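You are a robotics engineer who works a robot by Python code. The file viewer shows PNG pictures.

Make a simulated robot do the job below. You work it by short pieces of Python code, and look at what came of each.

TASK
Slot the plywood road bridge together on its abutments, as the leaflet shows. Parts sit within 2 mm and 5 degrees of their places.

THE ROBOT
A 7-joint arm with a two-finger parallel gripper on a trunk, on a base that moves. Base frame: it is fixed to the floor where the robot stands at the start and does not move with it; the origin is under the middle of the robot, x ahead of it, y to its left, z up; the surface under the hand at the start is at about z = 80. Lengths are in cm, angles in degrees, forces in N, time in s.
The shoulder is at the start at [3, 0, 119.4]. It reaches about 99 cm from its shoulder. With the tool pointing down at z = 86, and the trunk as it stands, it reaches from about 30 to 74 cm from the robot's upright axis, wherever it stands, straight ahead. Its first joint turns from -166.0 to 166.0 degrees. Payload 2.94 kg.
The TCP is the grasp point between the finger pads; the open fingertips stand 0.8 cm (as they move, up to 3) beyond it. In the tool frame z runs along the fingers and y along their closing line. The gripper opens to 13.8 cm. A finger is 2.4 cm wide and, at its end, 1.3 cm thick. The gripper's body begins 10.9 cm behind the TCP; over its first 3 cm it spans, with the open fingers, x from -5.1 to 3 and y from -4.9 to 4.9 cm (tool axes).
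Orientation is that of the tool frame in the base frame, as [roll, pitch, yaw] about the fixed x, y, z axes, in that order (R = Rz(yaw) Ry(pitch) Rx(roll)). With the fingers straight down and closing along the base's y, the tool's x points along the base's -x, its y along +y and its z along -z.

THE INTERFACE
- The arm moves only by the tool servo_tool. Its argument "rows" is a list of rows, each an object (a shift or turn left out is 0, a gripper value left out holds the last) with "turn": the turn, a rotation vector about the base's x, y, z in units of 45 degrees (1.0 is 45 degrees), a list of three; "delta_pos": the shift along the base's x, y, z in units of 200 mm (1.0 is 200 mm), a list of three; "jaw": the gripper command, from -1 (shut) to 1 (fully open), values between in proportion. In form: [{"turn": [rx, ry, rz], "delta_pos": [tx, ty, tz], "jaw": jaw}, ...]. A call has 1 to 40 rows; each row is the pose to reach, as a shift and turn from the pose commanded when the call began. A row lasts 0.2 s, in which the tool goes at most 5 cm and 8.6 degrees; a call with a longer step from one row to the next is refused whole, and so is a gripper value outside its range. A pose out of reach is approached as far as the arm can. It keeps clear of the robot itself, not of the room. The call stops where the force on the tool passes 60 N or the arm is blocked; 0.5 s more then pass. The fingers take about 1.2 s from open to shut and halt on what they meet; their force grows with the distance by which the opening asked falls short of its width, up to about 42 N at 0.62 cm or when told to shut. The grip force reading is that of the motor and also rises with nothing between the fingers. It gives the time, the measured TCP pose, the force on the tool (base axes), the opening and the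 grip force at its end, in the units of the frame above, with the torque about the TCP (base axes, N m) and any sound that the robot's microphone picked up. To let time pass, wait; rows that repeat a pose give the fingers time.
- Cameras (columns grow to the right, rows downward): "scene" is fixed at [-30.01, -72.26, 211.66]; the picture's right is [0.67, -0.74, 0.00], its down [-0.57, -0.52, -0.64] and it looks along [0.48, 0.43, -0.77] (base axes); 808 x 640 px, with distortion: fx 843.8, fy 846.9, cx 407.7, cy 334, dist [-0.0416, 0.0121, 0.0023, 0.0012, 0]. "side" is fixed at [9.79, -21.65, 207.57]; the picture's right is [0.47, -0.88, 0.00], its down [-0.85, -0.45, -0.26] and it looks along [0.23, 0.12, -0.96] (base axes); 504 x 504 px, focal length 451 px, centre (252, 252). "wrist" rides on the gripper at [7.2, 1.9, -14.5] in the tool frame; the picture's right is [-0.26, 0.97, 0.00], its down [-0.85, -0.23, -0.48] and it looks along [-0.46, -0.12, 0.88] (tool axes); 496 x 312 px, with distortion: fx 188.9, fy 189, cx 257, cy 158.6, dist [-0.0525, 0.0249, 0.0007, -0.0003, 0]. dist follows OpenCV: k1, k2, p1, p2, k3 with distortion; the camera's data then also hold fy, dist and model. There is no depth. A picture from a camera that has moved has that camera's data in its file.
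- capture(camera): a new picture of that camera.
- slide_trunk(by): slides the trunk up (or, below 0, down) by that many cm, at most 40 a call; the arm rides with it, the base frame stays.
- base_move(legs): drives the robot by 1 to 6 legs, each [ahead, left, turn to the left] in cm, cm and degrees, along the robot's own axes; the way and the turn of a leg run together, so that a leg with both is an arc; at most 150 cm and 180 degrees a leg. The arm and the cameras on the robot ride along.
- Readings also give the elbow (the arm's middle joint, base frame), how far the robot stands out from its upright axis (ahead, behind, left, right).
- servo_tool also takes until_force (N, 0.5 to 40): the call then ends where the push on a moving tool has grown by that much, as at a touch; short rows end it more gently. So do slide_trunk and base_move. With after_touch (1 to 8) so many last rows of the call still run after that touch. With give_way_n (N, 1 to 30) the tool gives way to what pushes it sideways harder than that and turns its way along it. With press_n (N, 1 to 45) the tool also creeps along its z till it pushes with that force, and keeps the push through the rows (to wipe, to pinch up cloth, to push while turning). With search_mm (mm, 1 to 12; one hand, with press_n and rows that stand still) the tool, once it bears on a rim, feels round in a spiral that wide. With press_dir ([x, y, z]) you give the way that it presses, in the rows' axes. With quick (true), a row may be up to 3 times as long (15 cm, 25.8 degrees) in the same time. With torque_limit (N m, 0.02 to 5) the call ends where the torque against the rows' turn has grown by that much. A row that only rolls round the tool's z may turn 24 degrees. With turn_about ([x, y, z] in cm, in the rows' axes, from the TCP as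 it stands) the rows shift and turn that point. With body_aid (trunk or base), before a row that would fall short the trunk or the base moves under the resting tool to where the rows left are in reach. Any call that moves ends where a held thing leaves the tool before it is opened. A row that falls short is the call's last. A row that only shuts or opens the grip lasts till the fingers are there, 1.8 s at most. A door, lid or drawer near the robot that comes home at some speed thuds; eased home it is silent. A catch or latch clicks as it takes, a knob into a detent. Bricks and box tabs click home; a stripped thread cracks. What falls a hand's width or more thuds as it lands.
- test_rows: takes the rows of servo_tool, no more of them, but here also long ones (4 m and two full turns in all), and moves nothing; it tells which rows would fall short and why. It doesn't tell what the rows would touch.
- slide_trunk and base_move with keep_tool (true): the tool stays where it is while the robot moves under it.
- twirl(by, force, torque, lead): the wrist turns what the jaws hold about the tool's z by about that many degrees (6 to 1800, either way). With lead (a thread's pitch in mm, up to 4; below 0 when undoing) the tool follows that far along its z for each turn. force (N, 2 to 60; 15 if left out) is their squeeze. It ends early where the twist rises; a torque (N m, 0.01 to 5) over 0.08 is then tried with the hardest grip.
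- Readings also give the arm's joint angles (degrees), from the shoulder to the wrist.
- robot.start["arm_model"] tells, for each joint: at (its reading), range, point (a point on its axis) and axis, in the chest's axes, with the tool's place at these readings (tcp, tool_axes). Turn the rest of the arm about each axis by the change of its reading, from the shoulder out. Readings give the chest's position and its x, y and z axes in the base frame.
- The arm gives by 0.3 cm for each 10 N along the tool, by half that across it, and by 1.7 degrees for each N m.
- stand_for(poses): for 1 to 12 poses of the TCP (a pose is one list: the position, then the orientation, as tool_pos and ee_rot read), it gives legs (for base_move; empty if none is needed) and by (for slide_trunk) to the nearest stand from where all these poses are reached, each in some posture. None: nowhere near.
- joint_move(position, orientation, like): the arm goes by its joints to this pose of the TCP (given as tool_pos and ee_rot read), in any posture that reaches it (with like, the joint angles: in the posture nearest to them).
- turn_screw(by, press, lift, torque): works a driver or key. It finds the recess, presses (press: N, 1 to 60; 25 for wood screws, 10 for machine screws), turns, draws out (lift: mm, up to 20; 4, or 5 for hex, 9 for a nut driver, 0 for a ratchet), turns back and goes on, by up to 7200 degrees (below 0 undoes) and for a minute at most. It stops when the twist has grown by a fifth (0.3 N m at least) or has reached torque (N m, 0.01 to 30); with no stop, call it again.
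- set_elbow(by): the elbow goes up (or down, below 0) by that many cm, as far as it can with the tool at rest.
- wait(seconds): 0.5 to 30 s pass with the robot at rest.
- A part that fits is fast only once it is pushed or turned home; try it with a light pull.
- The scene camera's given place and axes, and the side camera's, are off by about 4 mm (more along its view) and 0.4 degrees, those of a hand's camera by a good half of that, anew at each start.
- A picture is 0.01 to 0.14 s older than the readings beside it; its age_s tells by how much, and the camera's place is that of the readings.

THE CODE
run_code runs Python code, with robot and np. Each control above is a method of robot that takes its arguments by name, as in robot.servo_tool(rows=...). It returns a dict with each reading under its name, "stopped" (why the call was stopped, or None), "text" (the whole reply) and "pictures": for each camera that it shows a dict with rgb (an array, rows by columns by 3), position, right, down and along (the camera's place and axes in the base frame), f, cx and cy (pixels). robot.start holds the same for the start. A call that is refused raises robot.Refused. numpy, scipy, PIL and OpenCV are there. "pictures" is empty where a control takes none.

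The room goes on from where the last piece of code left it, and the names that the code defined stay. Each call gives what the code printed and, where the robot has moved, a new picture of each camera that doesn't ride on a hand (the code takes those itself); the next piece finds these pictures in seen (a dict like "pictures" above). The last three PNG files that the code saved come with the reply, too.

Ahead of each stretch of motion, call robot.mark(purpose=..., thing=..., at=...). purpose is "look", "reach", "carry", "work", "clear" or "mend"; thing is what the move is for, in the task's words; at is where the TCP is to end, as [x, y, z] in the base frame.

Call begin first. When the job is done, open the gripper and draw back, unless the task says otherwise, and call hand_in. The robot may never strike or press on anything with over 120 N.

Request:
begin()

```text
The code runs in /workdir/runs/start0.
clock: 0.0
tool_pos: [25.39, 38.14, 110.76]
ee_rot: [-179.9, 0.1, 180.0]
wrist_force: [0.0, 0.0, -0.4]
wrist_torque: [0.03, 0.02, -0.02]
finger_gap: 13.77
finger_force: 0.1
joint angles: [-63.1, 15.0, -4.2, 106.6, 1.3, 58.5, 58.3]
elbow: [8.7, 11.13, 153.4]
trunk travel left (down, up): [-41.5, 3.9]
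robot x, y, heading: [0.06, -0.08, -0.1]
stands out: [30.6, 28.3, 47.4, 28.3]
chest position: [0.01, 0.01, 119.42]
chest axes: [[1.0, 0.0, 0.0], [0.0, 1.0, 0.0], [0.0, 0.0, 1.0]]
at 0 s; pictures: scene, side
```

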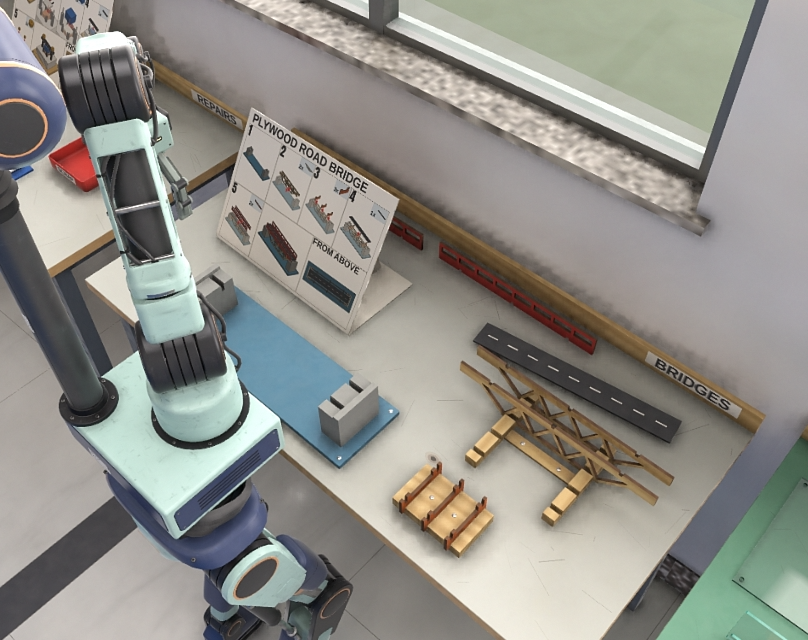

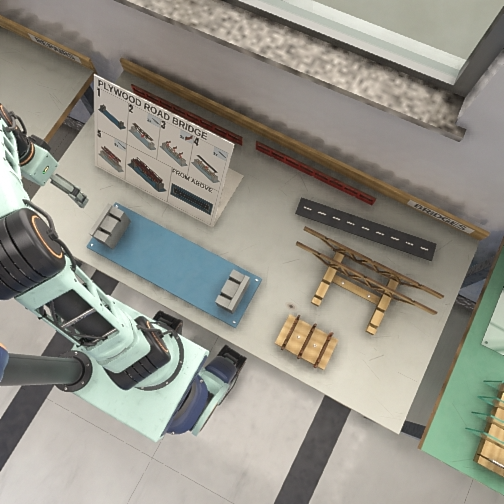

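```python
import cv2, os, json
from PIL import Image
print(os.getcwd())
st=robot.start
for k,v in st.items():
    if k not in('pictures',): print(k, v)
for k,p in st['pictures'].items():
    print(k,{a:(b if a!='rgb' else b.shape) for a,b in p.items()})
def crop(p,x0,y0,x1,y1,s,name):
    im=p['rgb'] if isinstance(p,dict) else p
    c=cv2.resize(im[y0:y1,x0:x1],None,fx=s,fy=s,interpolation=cv2.INTER_CUBIC)
    Image.fromarray(c).save(name); return c
sc=st['pictures']['scene']; sd=st['pictures']['side']
crop(sc,205,95,415,345,5,'a.png')
crop(sc,380,300,700,570,4,'b.png')
w=robot.capture(camera='wrist')
print(w['text'])
w0=w['pictures']['wrist']
print({a:(b if a!='rgb' else b.shape) for a,b in w0.items()})
crop(w0,0,0,496,312,2.5,'c.png')
```

```text
/workdir/runs/start0
stopped None
text clock: 0.0
tool_pos: [25.39, 38.14, 110.76]
ee_rot: [-179.9, 0.1, 180.0]
wrist_force: [0.0, 0.0, -0.4]
wrist_torque: [0.03, 0.02, -0.02]
finger_gap: 13.77
finger_force: 0.1
joint angles: [-63.1, 15.0, -4.2, 106.6, 1.3, 58.5, 58.3]
elbow: [8.7, 11.13, 153.4]
trunk travel left (down, up): [-41.5, 3.9]
robot x, y, heading: [0.06, -0.08, -0.1]
stands out: [30.6, 28.3, 47.4, 28.3]
chest position: [0.01, 0.01, 119.42]
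chest axes: [[1.0, 0.0, 0.0], [0.0, 1.0, 0.0], [0.0, 0.0, 1.0]]
clock 0.0
tool_pos [25.39, 38.14, 110.76]
ee_rot [-179.9, 0.1, 180.0]
wrist_force [0.0, 0.0, -0.4]
wrist_torque [0.03, 0.02, -0.02]
finger_gap 13.77
finger_force 0.1
joint angles [-63.1, 15.0, -4.2, 106.6, 1.3, 58.5, 58.3]
elbow [8.7, 11.13, 153.4]
trunk travel left (down, up) [-41.5, 3.9]
robot x, y, heading [0.06, -0.08, -0.1]
stands out [30.6, 28.3, 47.4, 28.3]
chest position [0.01, 0.01, 119.42]
chest axes [[1.0, 0.0, 0.0], [0.0, 1.0, 0.0], [0.0, 0.0, 1.0]]
arm_model {'at': [-63.1, 15.02, -4.24, 106.56, 1.29, 58.46, 58.33], 'range': [[-164.0, 164.0], [-84.0, 118.0], [-147.0, 147.0], [2.0, 147.0], [-164.0, 164.0], [-115.0, 115.0], [-172.0, 172.0]], 'point': [[3.0, 0.0, -14.0], [3.0, 0.0, 0.0], [4.27, 2.5, 10.43], [8.94, 11.15, 33.89], [14.82, 20.83, 30.94], [25.47, 38.1, 18.49], [25.47, 38.1, 11.49]], 'axis': [[0.0, 0.0, -1.0], [-0.8918, 0.4524, 0.0], [0.1173, 0.2312, 0.9658], [-0.8571, 0.5148, -0.0192], [0.4474, 0.7254, -0.5231], [-0.8511, 0.525, 0.0001], [0.0, 0.0001, -1.0]], 'slides': [False, False, False, False, False, False, False], 'tcp': [25.47, 38.1, -8.71], 'tool_axes': [[-1.0, 0.0, 0.0], [0.0, 1.0, 0.0001], [0.0, 0.0001, -1.0]]}
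scene {'position': array([-30.01, -72.26, 211.66]), 'right': array([ 0.6713, -0.7412,  0.    ]), 'down': array([-0.5689, -0.5152, -0.6411]), 'along': array([ 0.4752,  0.4303, -0.7675]), 'f': 843.8, 'cx': 407.7, 'cy': 334.0, 'fy': 846.9, 'dist': array([-0.0416,  0.0121,  0.0023,  0.0012,  0.    ]), 'model': 'radial', 'age_s': 0.04, 'rgb': (640, 808, 3)}
wrist {'position': array([ 18.38,  40.04, 125.26]), 'right': array([ 2.610e-01,  9.654e-01, -4.000e-04]), 'down': array([ 0.8499, -0.2295,  0.4743]), 'along': array([ 0.4577, -0.1241, -0.8803]), 'f': 188.9, 'cx': 257.0, 'cy': 158.6, 'fy': 189.0, 'dist': array([-0.0525,  0.0249,  0.0007, -0.0003,  0.    ]), 'model': 'radial', 'age_s': 0.029, 'rgb': (312, 496, 3)}
side {'position': array([  9.79, -21.65, 207.57]), 'right': array([ 0.4712, -0.8821,  0.    ]), 'down': array([-0.8509, -0.4545, -0.2636]), 'along': array([ 0.2325,  0.1242, -0.9646]), 'f': 450.9, 'cx': 252.0, 'cy': 252.0, 'age_s': 0.031, 'rgb': (504, 504, 3)}
taken
{'position': array([ 18.38,  40.04, 125.26]), 'right': array([ 2.610e-01,  9.654e-01, -4.000e-04]), 'down': array([ 0.8499, -0.2295,  0.4743]), 'along': array([ 0.4577, -0.1241, -0.8803]), 'f': 188.9, 'cx': 257.0, 'cy': 158.6, 'fy': 189.0, 'dist': array([-0.0525,  0.0249,  0.0007, -0.0003,  0.    ]), 'model': 'radial', 'age_s': 0.029, 'rgb': (312, 496, 3)}
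at 0 s; pictures: a.png, b.png, c.png
```

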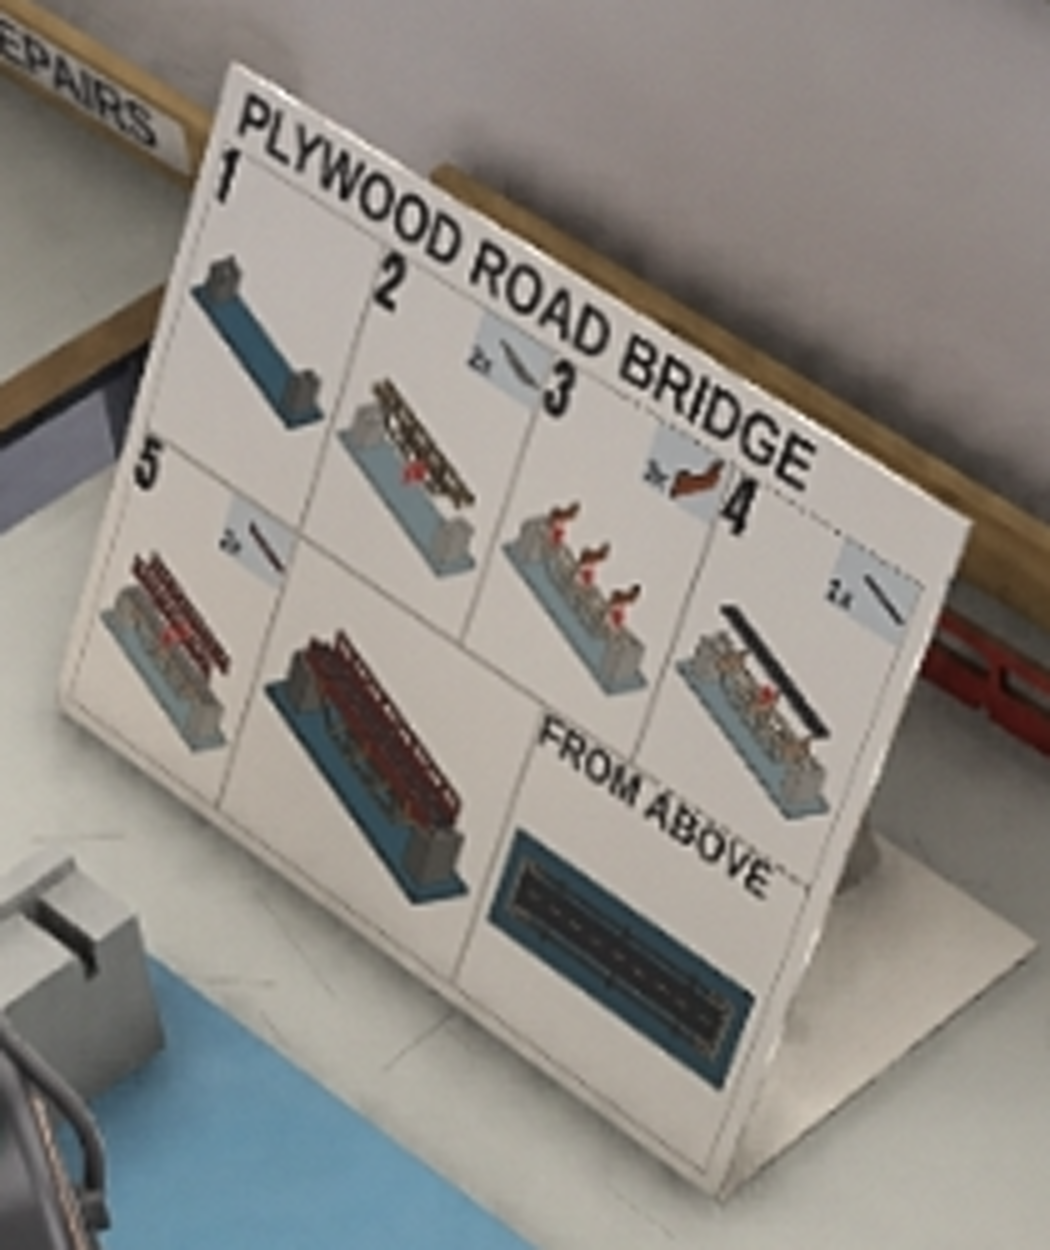

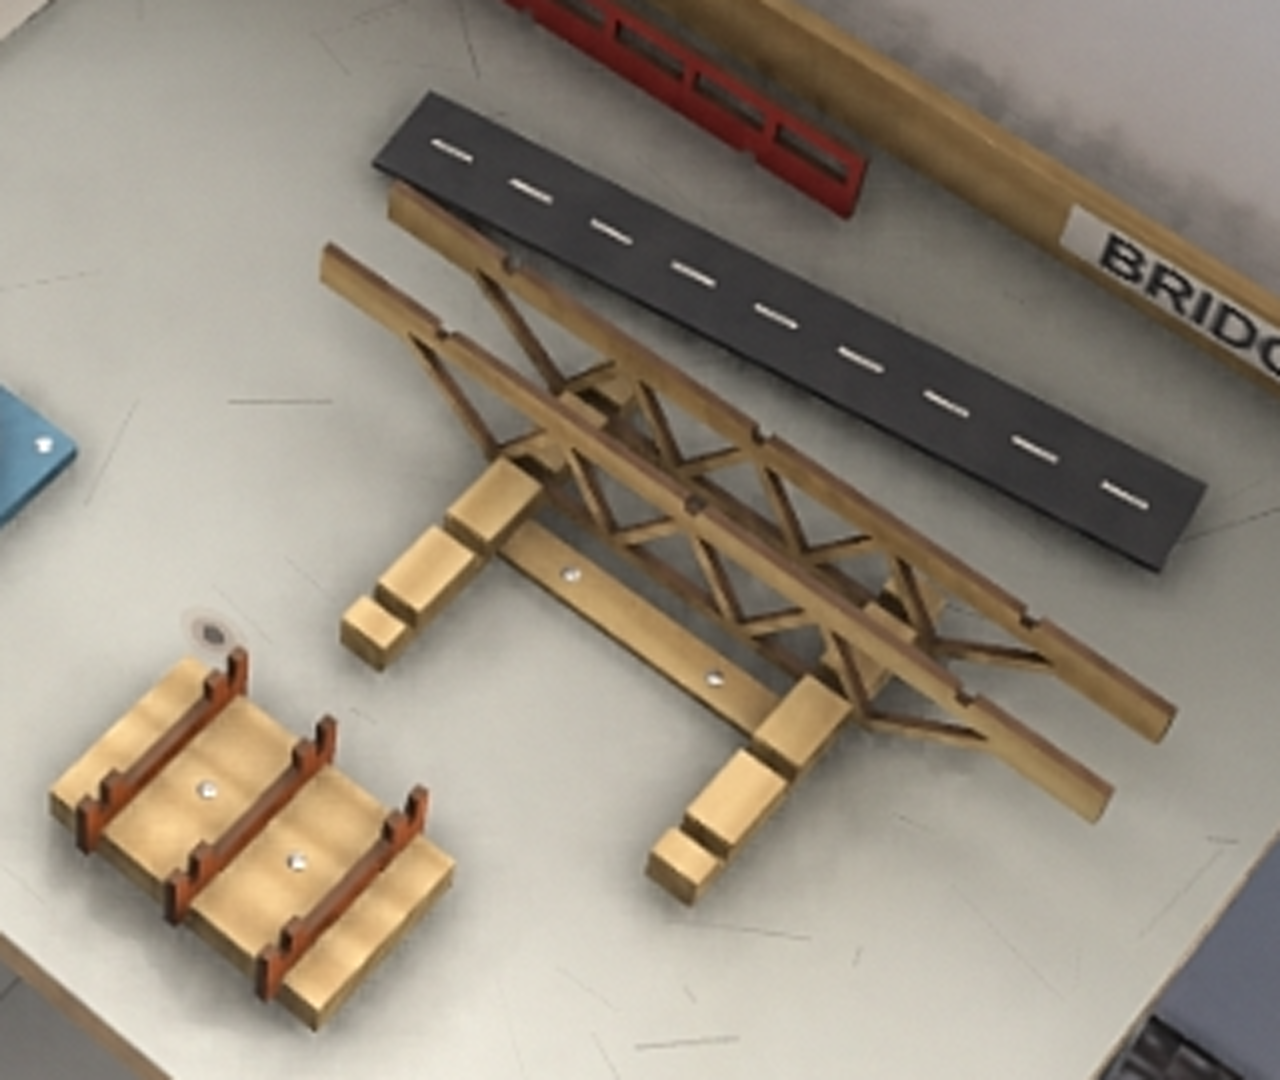

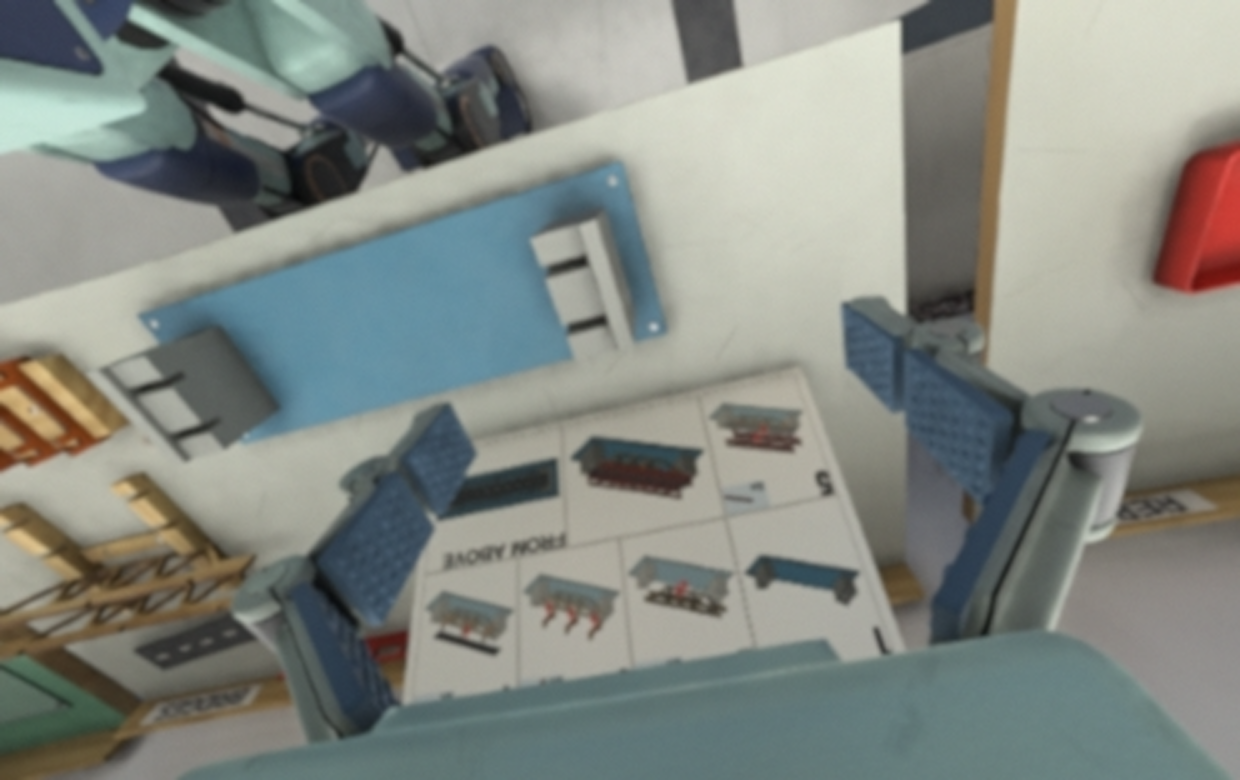

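```python
def camR(p): 
    R=np.array([p['right'],p['down'],p['along']],float)
    u,s,vt=np.linalg.svd(R); return u@vt
def K(p): return np.array([[p['f'],0,p['cx']],[0,p.get('fy',p['f']),p['cy']],[0,0,1.]])
def D(p): return np.array(p.get('dist',np.zeros(5)),float)
def proj(p,P):
    P=np.atleast_2d(np.array(P,float)); Q=(P-np.array(p['position']))@camR(p).T
    x=Q[:,0]/Q[:,2]; y=Q[:,1]/Q[:,2]; k1,k2,p1,p2,k3=D(p)
    r2=x*x+y*y; f=1+k1*r2+k2*r2**2+k3*r2**3
    xd=x*f+2*p1*x*y+p2*(r2+2*x*x); yd=y*f+p1*(r2+2*y*y)+2*p2*x*y
    k=K(p); return np.stack([k[0,0]*xd+k[0,2],k[1,1]*yd+k[1,2]],1)
def ray(p,uv):
    uv=np.array(uv,float).reshape(-1,1,2)
    n=cv2.undistortPointsIter(uv,K(p),D(p),None,None,(3,50,1e-9)).reshape(-1,2)
    d=np.c_[n,np.ones(len(n))]@camR(p); return d/np.linalg.norm(d,axis=1)[:,None]
def onz(p,uv,z):
    d=ray(p,uv); o=np.array(p['position']); return o+d*((z-o[2])/d[:,2])[:,None]
def tri(obs):
    A=np.zeros((3,3)); b=np.zeros(3)
    for p,uv in obs:
        d=ray(p,uv)[0]; M=np.eye(3)-np.outer(d,d); A+=M; b+=M@np.array(p['position'])
    X=np.linalg.solve(A,b)
    return X,[np.round(proj(p,X)[0]-uv,2) for p,uv in obs]
def plane_view(p,O,U,V,nu,nv,res):
    # pixel (i,j) -> O + U*j*res + V*i*res
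    jj,ii=np.meshgrid(np.arange(nu),np.arange(nv))
    P=np.array(O,float)+np.array(U,float)*jj.reshape(-1,1)*res+np.array(V,float)*ii.reshape(-1,1)*res
    uv=proj(p,P).astype(np.float32)
    return cv2.remap(p['rgb'],uv[:,0].reshape(nv,nu),uv[:,1].reshape(nv,nu),cv2.INTER_CUBIC)
def gcrop(p,x0,y0,x1,y1,s,name=None,step=10,pts=None,lines=None,gamma=1.0):
    im=p['rgb']
    if gamma!=1: im=(255*(im/255.)**gamma).astype(np.uint8)
    c=cv2.resize(im[y0:y1,x0:x1],None,fx=s,fy=s,interpolation=cv2.INTER_CUBIC).copy()
    f=lambda u,v:(int(round((u-x0+.5)*s-.5)),int(round((v-y0+.5)*s-.5)))
    for u in range((x0//step+1)*step,x1,step):
        a=f(u,y0)[0]; cv2.line(c,(a,0),(a,8),(255,255,0),1); cv2.putText(c,str(u),(a-12,20),0,0.38,(255,255,0),1)
    for v in range((y0//step+1)*step,y1,step):
        a=f(x0,v)[1]; cv2.line(c,(0,a),(8,a),(255,255,0),1); cv2.putText(c,str(v),(10,a+4),0,0.38,(255,255,0),1)
    if lines is not None:
        for L in lines:
            A,B=np.array(L[0],float),np.array(L[1],float); col=L[2] if len(L)>2 else (0,255,0)
            q=proj(p,A+(B-A)*np.linspace(0,1,12)[:,None])
            q=np.array([[(u-x0+.5)*s-.5,(v-y0+.5)*s-.5] for u,v in q])
            if np.abs(q).max()<1e4: cv2.polylines(c,[np.round(q*16).astype(np.int32)],False,col,1,cv2.LINE_AA,4)
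    if pts is not None:
        for u,v in proj(p,pts): cv2.drawMarker(c,f(u,v),(255,0,255),cv2.MARKER_CROSS,9,1)
    if name: Image.fromarray(c).save(name)
    return c
np.set_printoptions(precision=2,suppress=True,linewidth=160)
gcrop(sd,80,60,280,260,6,'a.png')
gcrop(sd,250,130,460,380,5,'b.png')
gcrop(sc,380,200,620,370,5,'c.png')
```

```text
at 0 s; pictures: a.png, b.png, c.png
```

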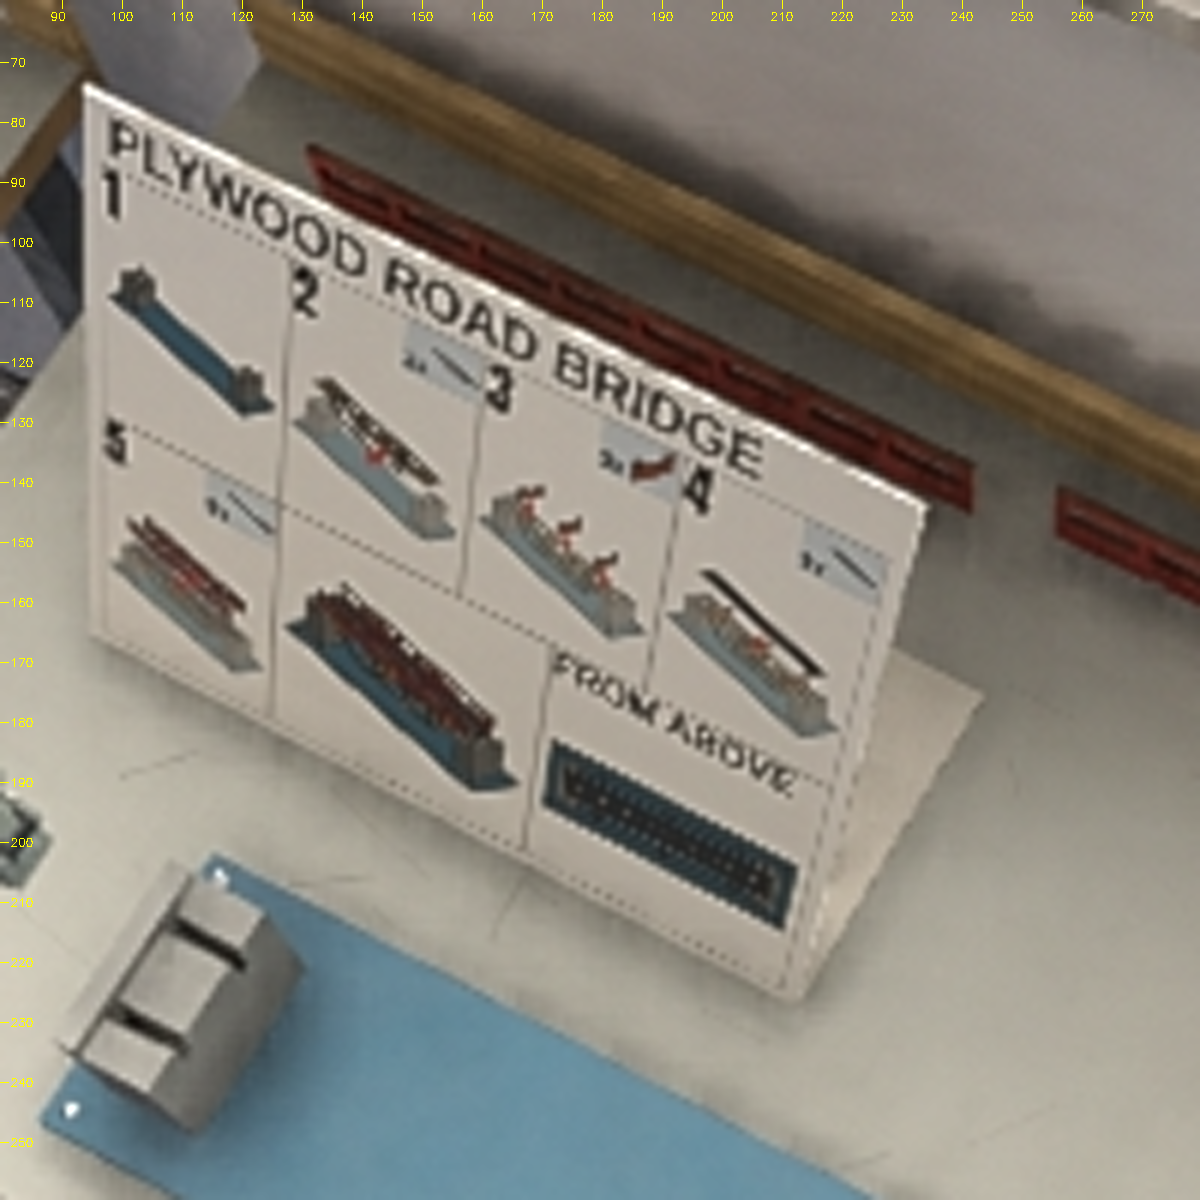

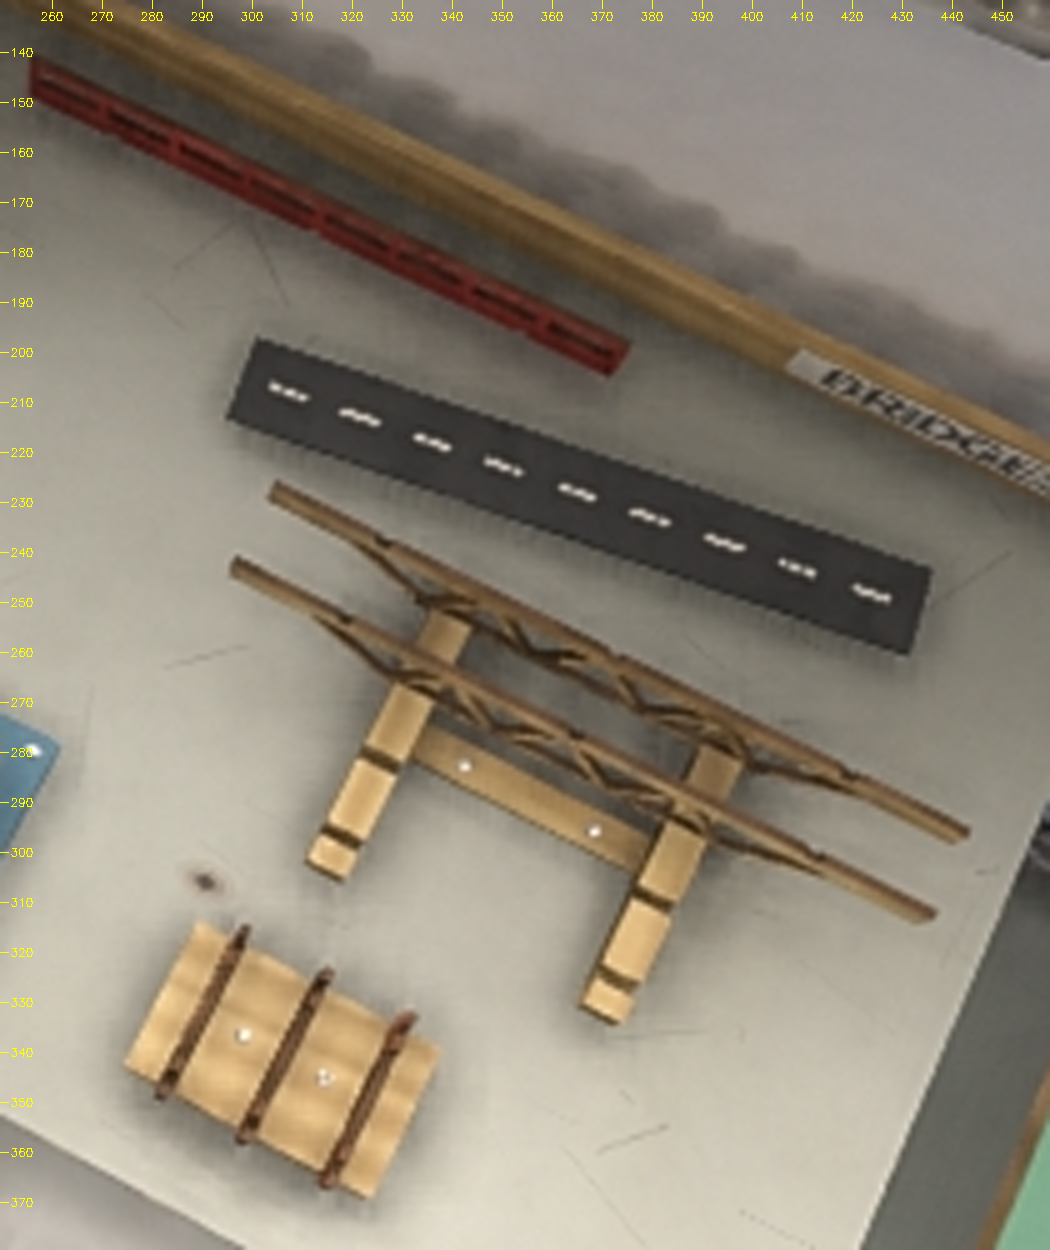

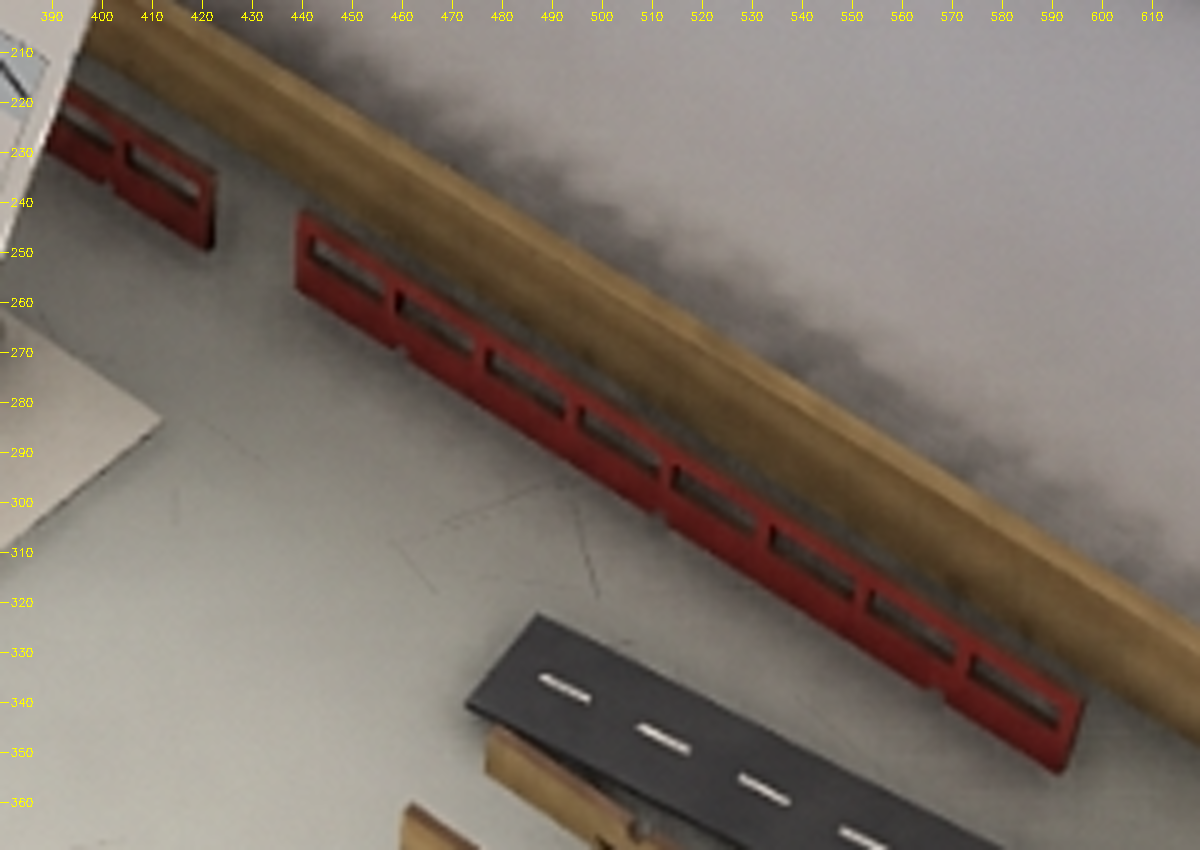

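```python
gcrop(sc,300,360,410,475,10,'a.png',step=5)
gcrop(sc,385,450,500,565,10,'b.png',step=5)
gcrop(sd,200,255,280,335,14,'c.png',step=5)
```

```text
at 0 s; pictures: a.png, b.png, c.png
```

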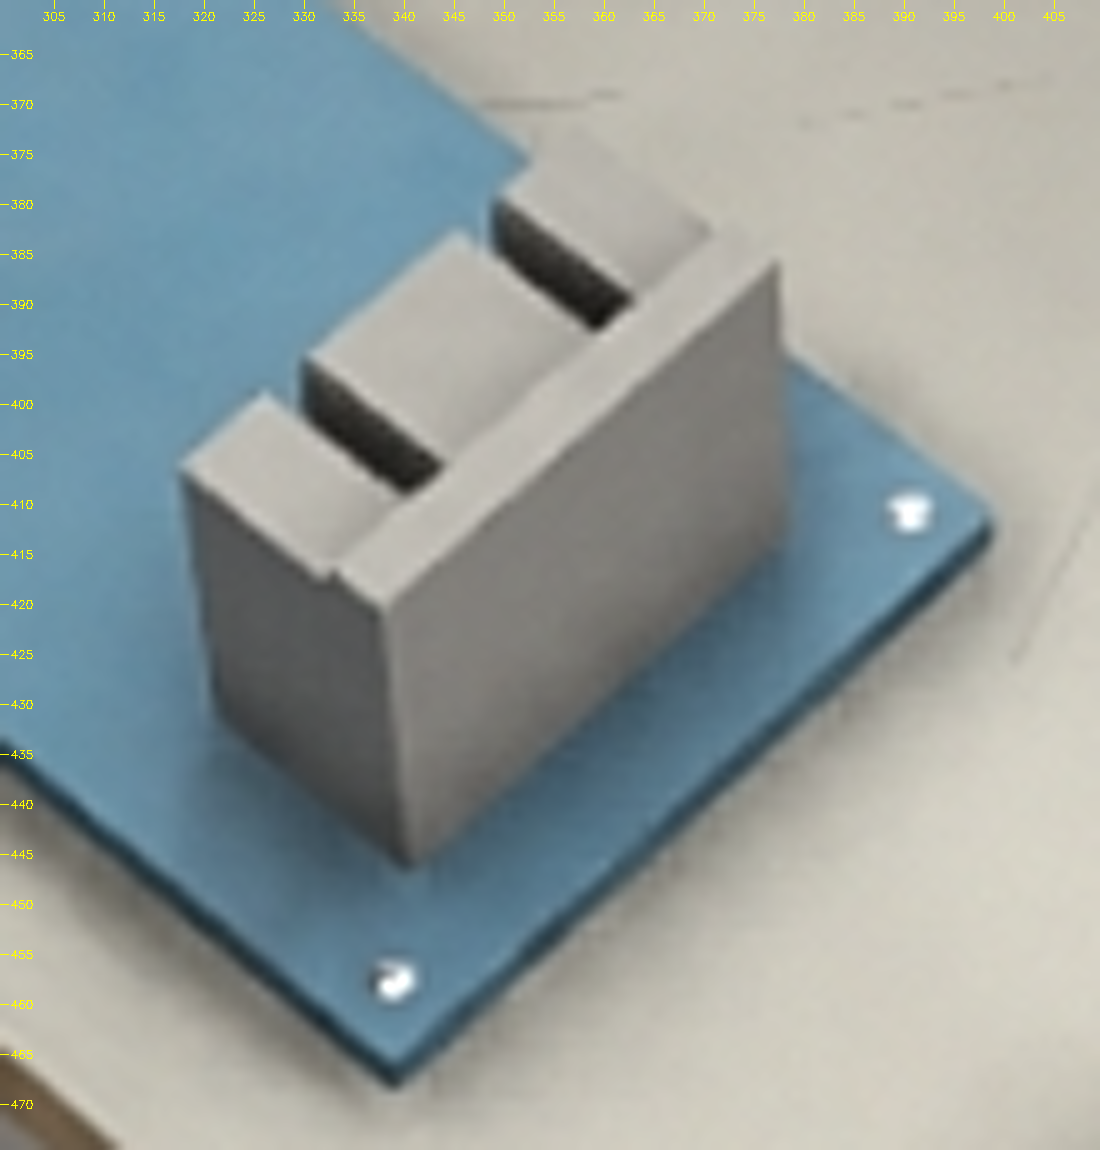

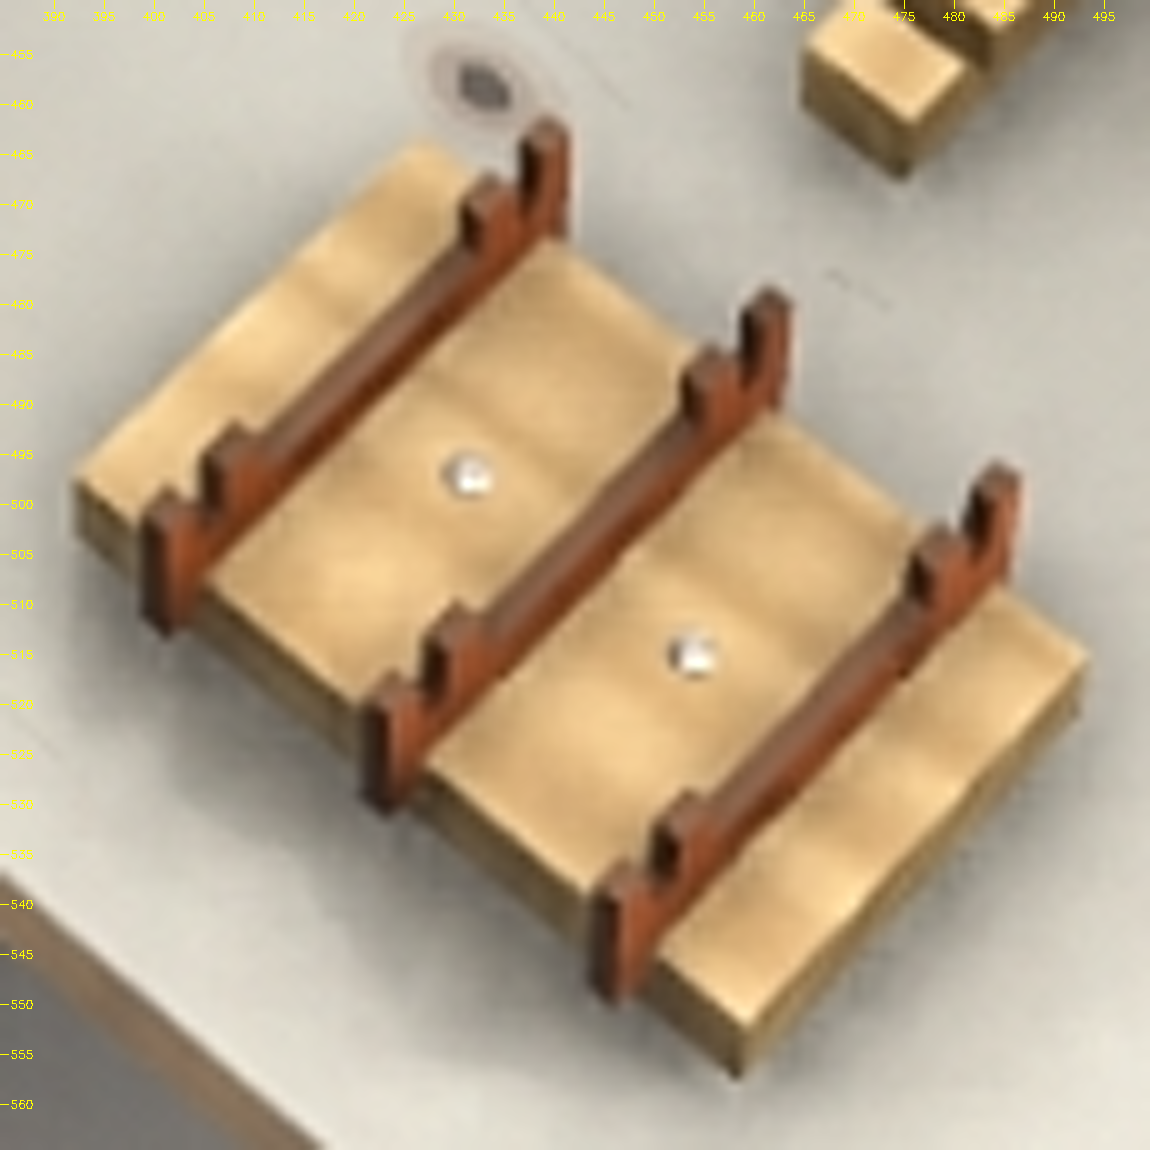

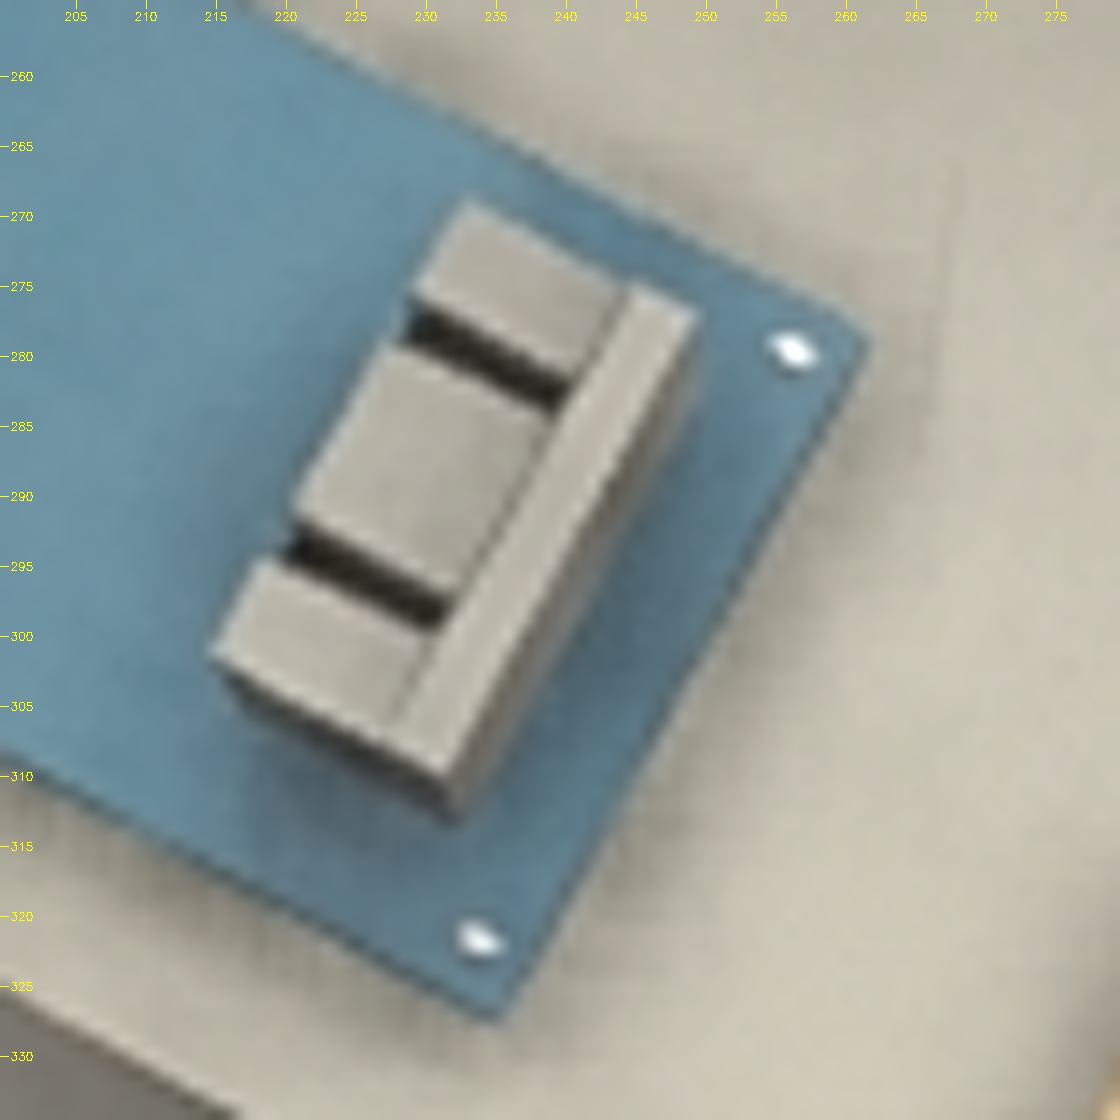

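```python
def cap(cam,n=4):
    ps=[robot.capture(camera=cam)['pictures'][cam] for i in range(n)]
    p=dict(ps[-1]); p['rgbf']=np.mean([q['rgb'].astype(np.float32) for q in ps],0); p['rgb']=np.clip(p['rgbf']+.5,0,255).astype(np.uint8)
    p['sd']=float(np.std([q['rgb'].astype(np.float32) for q in ps],0).mean())
    return p
import time
t=time.time()
sc0=cap('scene'); sd0=cap('side'); w0=cap('wrist'); print(time.time()-t, sc0['sd'],sd0['sd'],w0['sd'])
def cp(x0,y0,s): return lambda a,b:(x0+(a+.5)/s-.5,y0+(b+.5)/s-.5)
A=cp(300,360,10); B=cp(385,450,10); C=cp(200,255,14); S2=cp(250,130,5); SB=cp(380,300,4); W=cp(0,0,2.5); S1=cp(80,60,6); SC=cp(380,200,5); SL=cp(205,95,5)
feats={
'screwR_near':[(sc,A(393,980)),(sd,C(480,940)),(w0,W(155,324))],
'screwR_far':[(sc,A(910,512)),(sd,C(793,350))],
'screwL_near':[(sd,S1(71,1109)),(w0,W(612,181))],
'screwL_far':[(sd,S1(220,877)),(w0,W(654,327))],
'abR_near_in':[(sc,A(180,468)),(sd,C(211,652))],
'abR_wall_near':[(sc,A(385,608)),(sd,C(442,773))],
'abR_wall_far':[(sc,A(779,258)),(sd,C(697,315))],
'xs1':[(sc,B(468,474)),(sd,S2(244,1035))],
'xs2':[(sc,B(692,654)),(sd,S2(324,1077))],
'spot':[(sc,B(483,87)),(sd,S2(205,881))],
'rs1':[(sc,SB(571,574)),(sd,S2(465,765))],
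'rs2':[(sc,SB(715,678)),(sd,S2(595,831))],
'deck1':[(sc,SB(431,91)),(sd,S2(257,337))],
'deck2':[(sc,SB(373,162)),(sd,S2(226,416))],
'deck3':[(sc,SB(1207,485)),(sd,S2(934,570))],
'deck4':[(sc,SB(1162,566)),(sd,S2(908,655))],
'tA_L':[(sc,SB(327,244)),(sd,S2(235,559))],
'tA_R':[(sc,SB(1112,793)),(sd,S2(937,913))],
'tB_L':[(sc,SB(396,184)),(sd,S2(275,483))],
'tB_R':[(sc,SB(1175,714)),(sd,S2(970,832))],
'r1_Ltop':[(sc,SC(302,212)),(sd,S2(32,57))],
'r1_Rtop':[(sc,SC(1084,700)),(sd,S2(631,345))],
'r1_Rbot':[(sc,SC(1059,773)),(sd,S2(611,377))],
'r1_Lbot':[(sc,SC(296,290)),(sd,S2(30,95))],
'r2_Rtop':[(sc,SC(215,176)),(sd,S1(973,466))],
'leafTL':[(sc,SL(232,62)),(sd,S1(85,84))],
'leafTR':[(sc,SL(970,522)),(sd,S1(926,505))],
'leafBR':[(sc,SL(720,1198)),(sd,S1(797,1003))],
'leafBL':[(sc,SL(58,708)),(sd,S1(90,635)),(w0,W(801,366))],
'leaffoot':[(sc,SL(1037,942)),(sd,S1(984,695))],
}
for k,o in feats.items():
    X,e=tri(o); print(k,X,e)
```

```text
5.380969047546387 0.630720853805542 0.6069762706756592 7.813342571258545
screwR_near [ 20.32 -10.16  82.39] [array([-0.05,  2.16]), array([-0.55, -1.59]), array([-1.19,  0.08])]
screwR_far [ 33.16 -10.63  84.22] [array([-0.76,  0.15]), array([ 0.46, -0.21])]
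screwL_near [20.19 36.78 81.75] [array([ 0.1 , -0.13]), array([-0.05, -0.23])]
screwL_far [33.72 36.92 81.79] [array([ 0.04, -0.22]), array([-0.14, -0.24])]
abR_near_in [21.56 -4.49 92.04] [array([-0.35,  0.05]), array([ 0.22, -0.09])]
abR_wall_near [21.6  -9.42 92.6 ] [array([-0.74,  0.11]), array([ 0.46, -0.2 ])]
abR_wall_far [31.24 -9.52 92.93] [array([-0.64,  0.12]), array([ 0.4 , -0.18])]
xs1 [ 24.58 -28.01  84.9 ] [array([-0.82,  0.18]), array([ 0.48, -0.22])]
xs2 [ 24.7  -32.83  84.5 ] [array([-1.06,  0.25]), array([ 0.62, -0.28])]
spot [ 31.37 -22.45  82.92] [array([-0.96,  0.22]), array([ 0.57, -0.26])]
rs1 [ 44.06 -32.43  83.49] [array([-1.62,  0.48]), array([ 0.98, -0.47])]
rs2 [ 44.05 -40.36  83.52] [array([-1.44,  0.46]), array([ 0.87, -0.42])]
deck1 [ 60.97 -10.79  84.98] [array([-1.3 ,  0.41]), array([ 0.83, -0.43])]
deck2 [ 55.87 -11.33  84.53] [array([-1.14,  0.34]), array([ 0.72, -0.37])]
deck3 [ 66.87 -51.23  84.06] [array([-1.84,  0.77]), array([ 1.17, -0.6 ])]
deck4 [ 61.62 -51.9   84.03] [array([-2.49,  0.98]), array([ 1.57, -0.78])]
tA_L [ 46.31 -15.99  91.12] [array([-1.15,  0.32]), array([ 0.72, -0.35])]
tA_R [ 46.86 -57.03  89.71] [array([-1.8 ,  0.66]), array([ 1.11, -0.51])]
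tB_L [ 51.31 -15.97  90.83] [array([-1.18,  0.35]), array([ 0.75, -0.38])]
tB_R [ 51.73 -57.    89.69] [array([-2.1,  0.8]), array([ 1.31, -0.61])]
r1_Ltop [68.75  8.33 88.99] [array([-0.85,  0.25]), array([ 0.56, -0.3 ])]
r1_Rtop [ 69.63 -30.12  87.52] [array([-1.82,  0.74]), array([ 1.18, -0.65])]
r1_Rbot [ 69.14 -30.14  83.58] [array([-1.56,  0.62]), array([ 0.99, -0.55])]
r1_Lbot [68.68  8.41 84.43] [array([-0.74,  0.22]), array([ 0.48, -0.25])]
r2_Rtop [67.99 12.59 88.85] [array([-1.16,  0.32]), array([ 0.77, -0.4 ])]
leafTL [ 54.78  46.88 111.57] [array([ 0.45, -0.02]), array([-0.35,  0.11])]
leafTR [ 55.11   7.29 110.15] [array([-0.96,  0.25]), array([ 0.67, -0.34])]
leafBR [40.84  7.72 84.43] [array([-0.58,  0.09]), array([ 0.37, -0.16])]
leafBL [41.57 49.85 82.73] [array([-0.86,  2.53]), array([-1.22, -1.24]), array([-0.82,  1.62])]
leaffoot [58.94  7.29 85.07] [array([-0.65,  0.16]), array([ 0.42, -0.21])]
at 0 s; pictures: none, as the robot has not moved
```

```python
ps=[robot.capture(camera='wrist')['pictures']['wrist'] for i in range(6)]
print([p['rgb'].mean() for p in ps], st['pictures']['wrist']['rgb'].mean())
print([p['position'] for p in ps],[p['along'] for p in ps])
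w0=cap('wrist',6); print(w0['sd'])
gcrop(w0,0,40,290,220,4.5,'a.png')
def rect(p,quad,w,h):
    H=cv2.getPerspectiveTransform(np.float32(quad),np.float32([[0,0],[w,0],[w,h],[0,h]]))
    return cv2.warpPerspective(p['rgb'],H,(w,h),flags=cv2.INTER_LANCZOS4)
Image.fromarray(rect(sc0,[SL(232,62),SL(970,522),SL(720,1198),SL(58,708)],1400,1000)).save('b.png')
gcrop(sc0,450,335,690,535,5.5,'c.png')
```

```text
[np.float64(130.83091871725944), np.float64(138.97188835470087), np.float64(126.67423576647367), np.float64(129.93164331748002), np.float64(120.68892809139786), np.float64(116.66777596843122)] 129.77329318307142
[array([ 18.38,  40.04, 125.26]), array([ 18.38,  40.04, 125.26]), array([ 18.38,  40.04, 125.26]), array([ 18.38,  40.04, 125.26]), array([ 18.38,  40.04, 125.26]), array([ 18.38,  40.04, 125.26])] [array([ 0.46, -0.12, -0.88]), array([ 0.46, -0.12, -0.88]), array([ 0.46, -0.12, -0.88]), array([ 0.46, -0.12, -0.88]), array([ 0.46, -0.12, -0.88]), array([ 0.46, -0.12, -0.88])]
4.358030796051025
at 0 s; pictures: a.png, b.png, c.png
```

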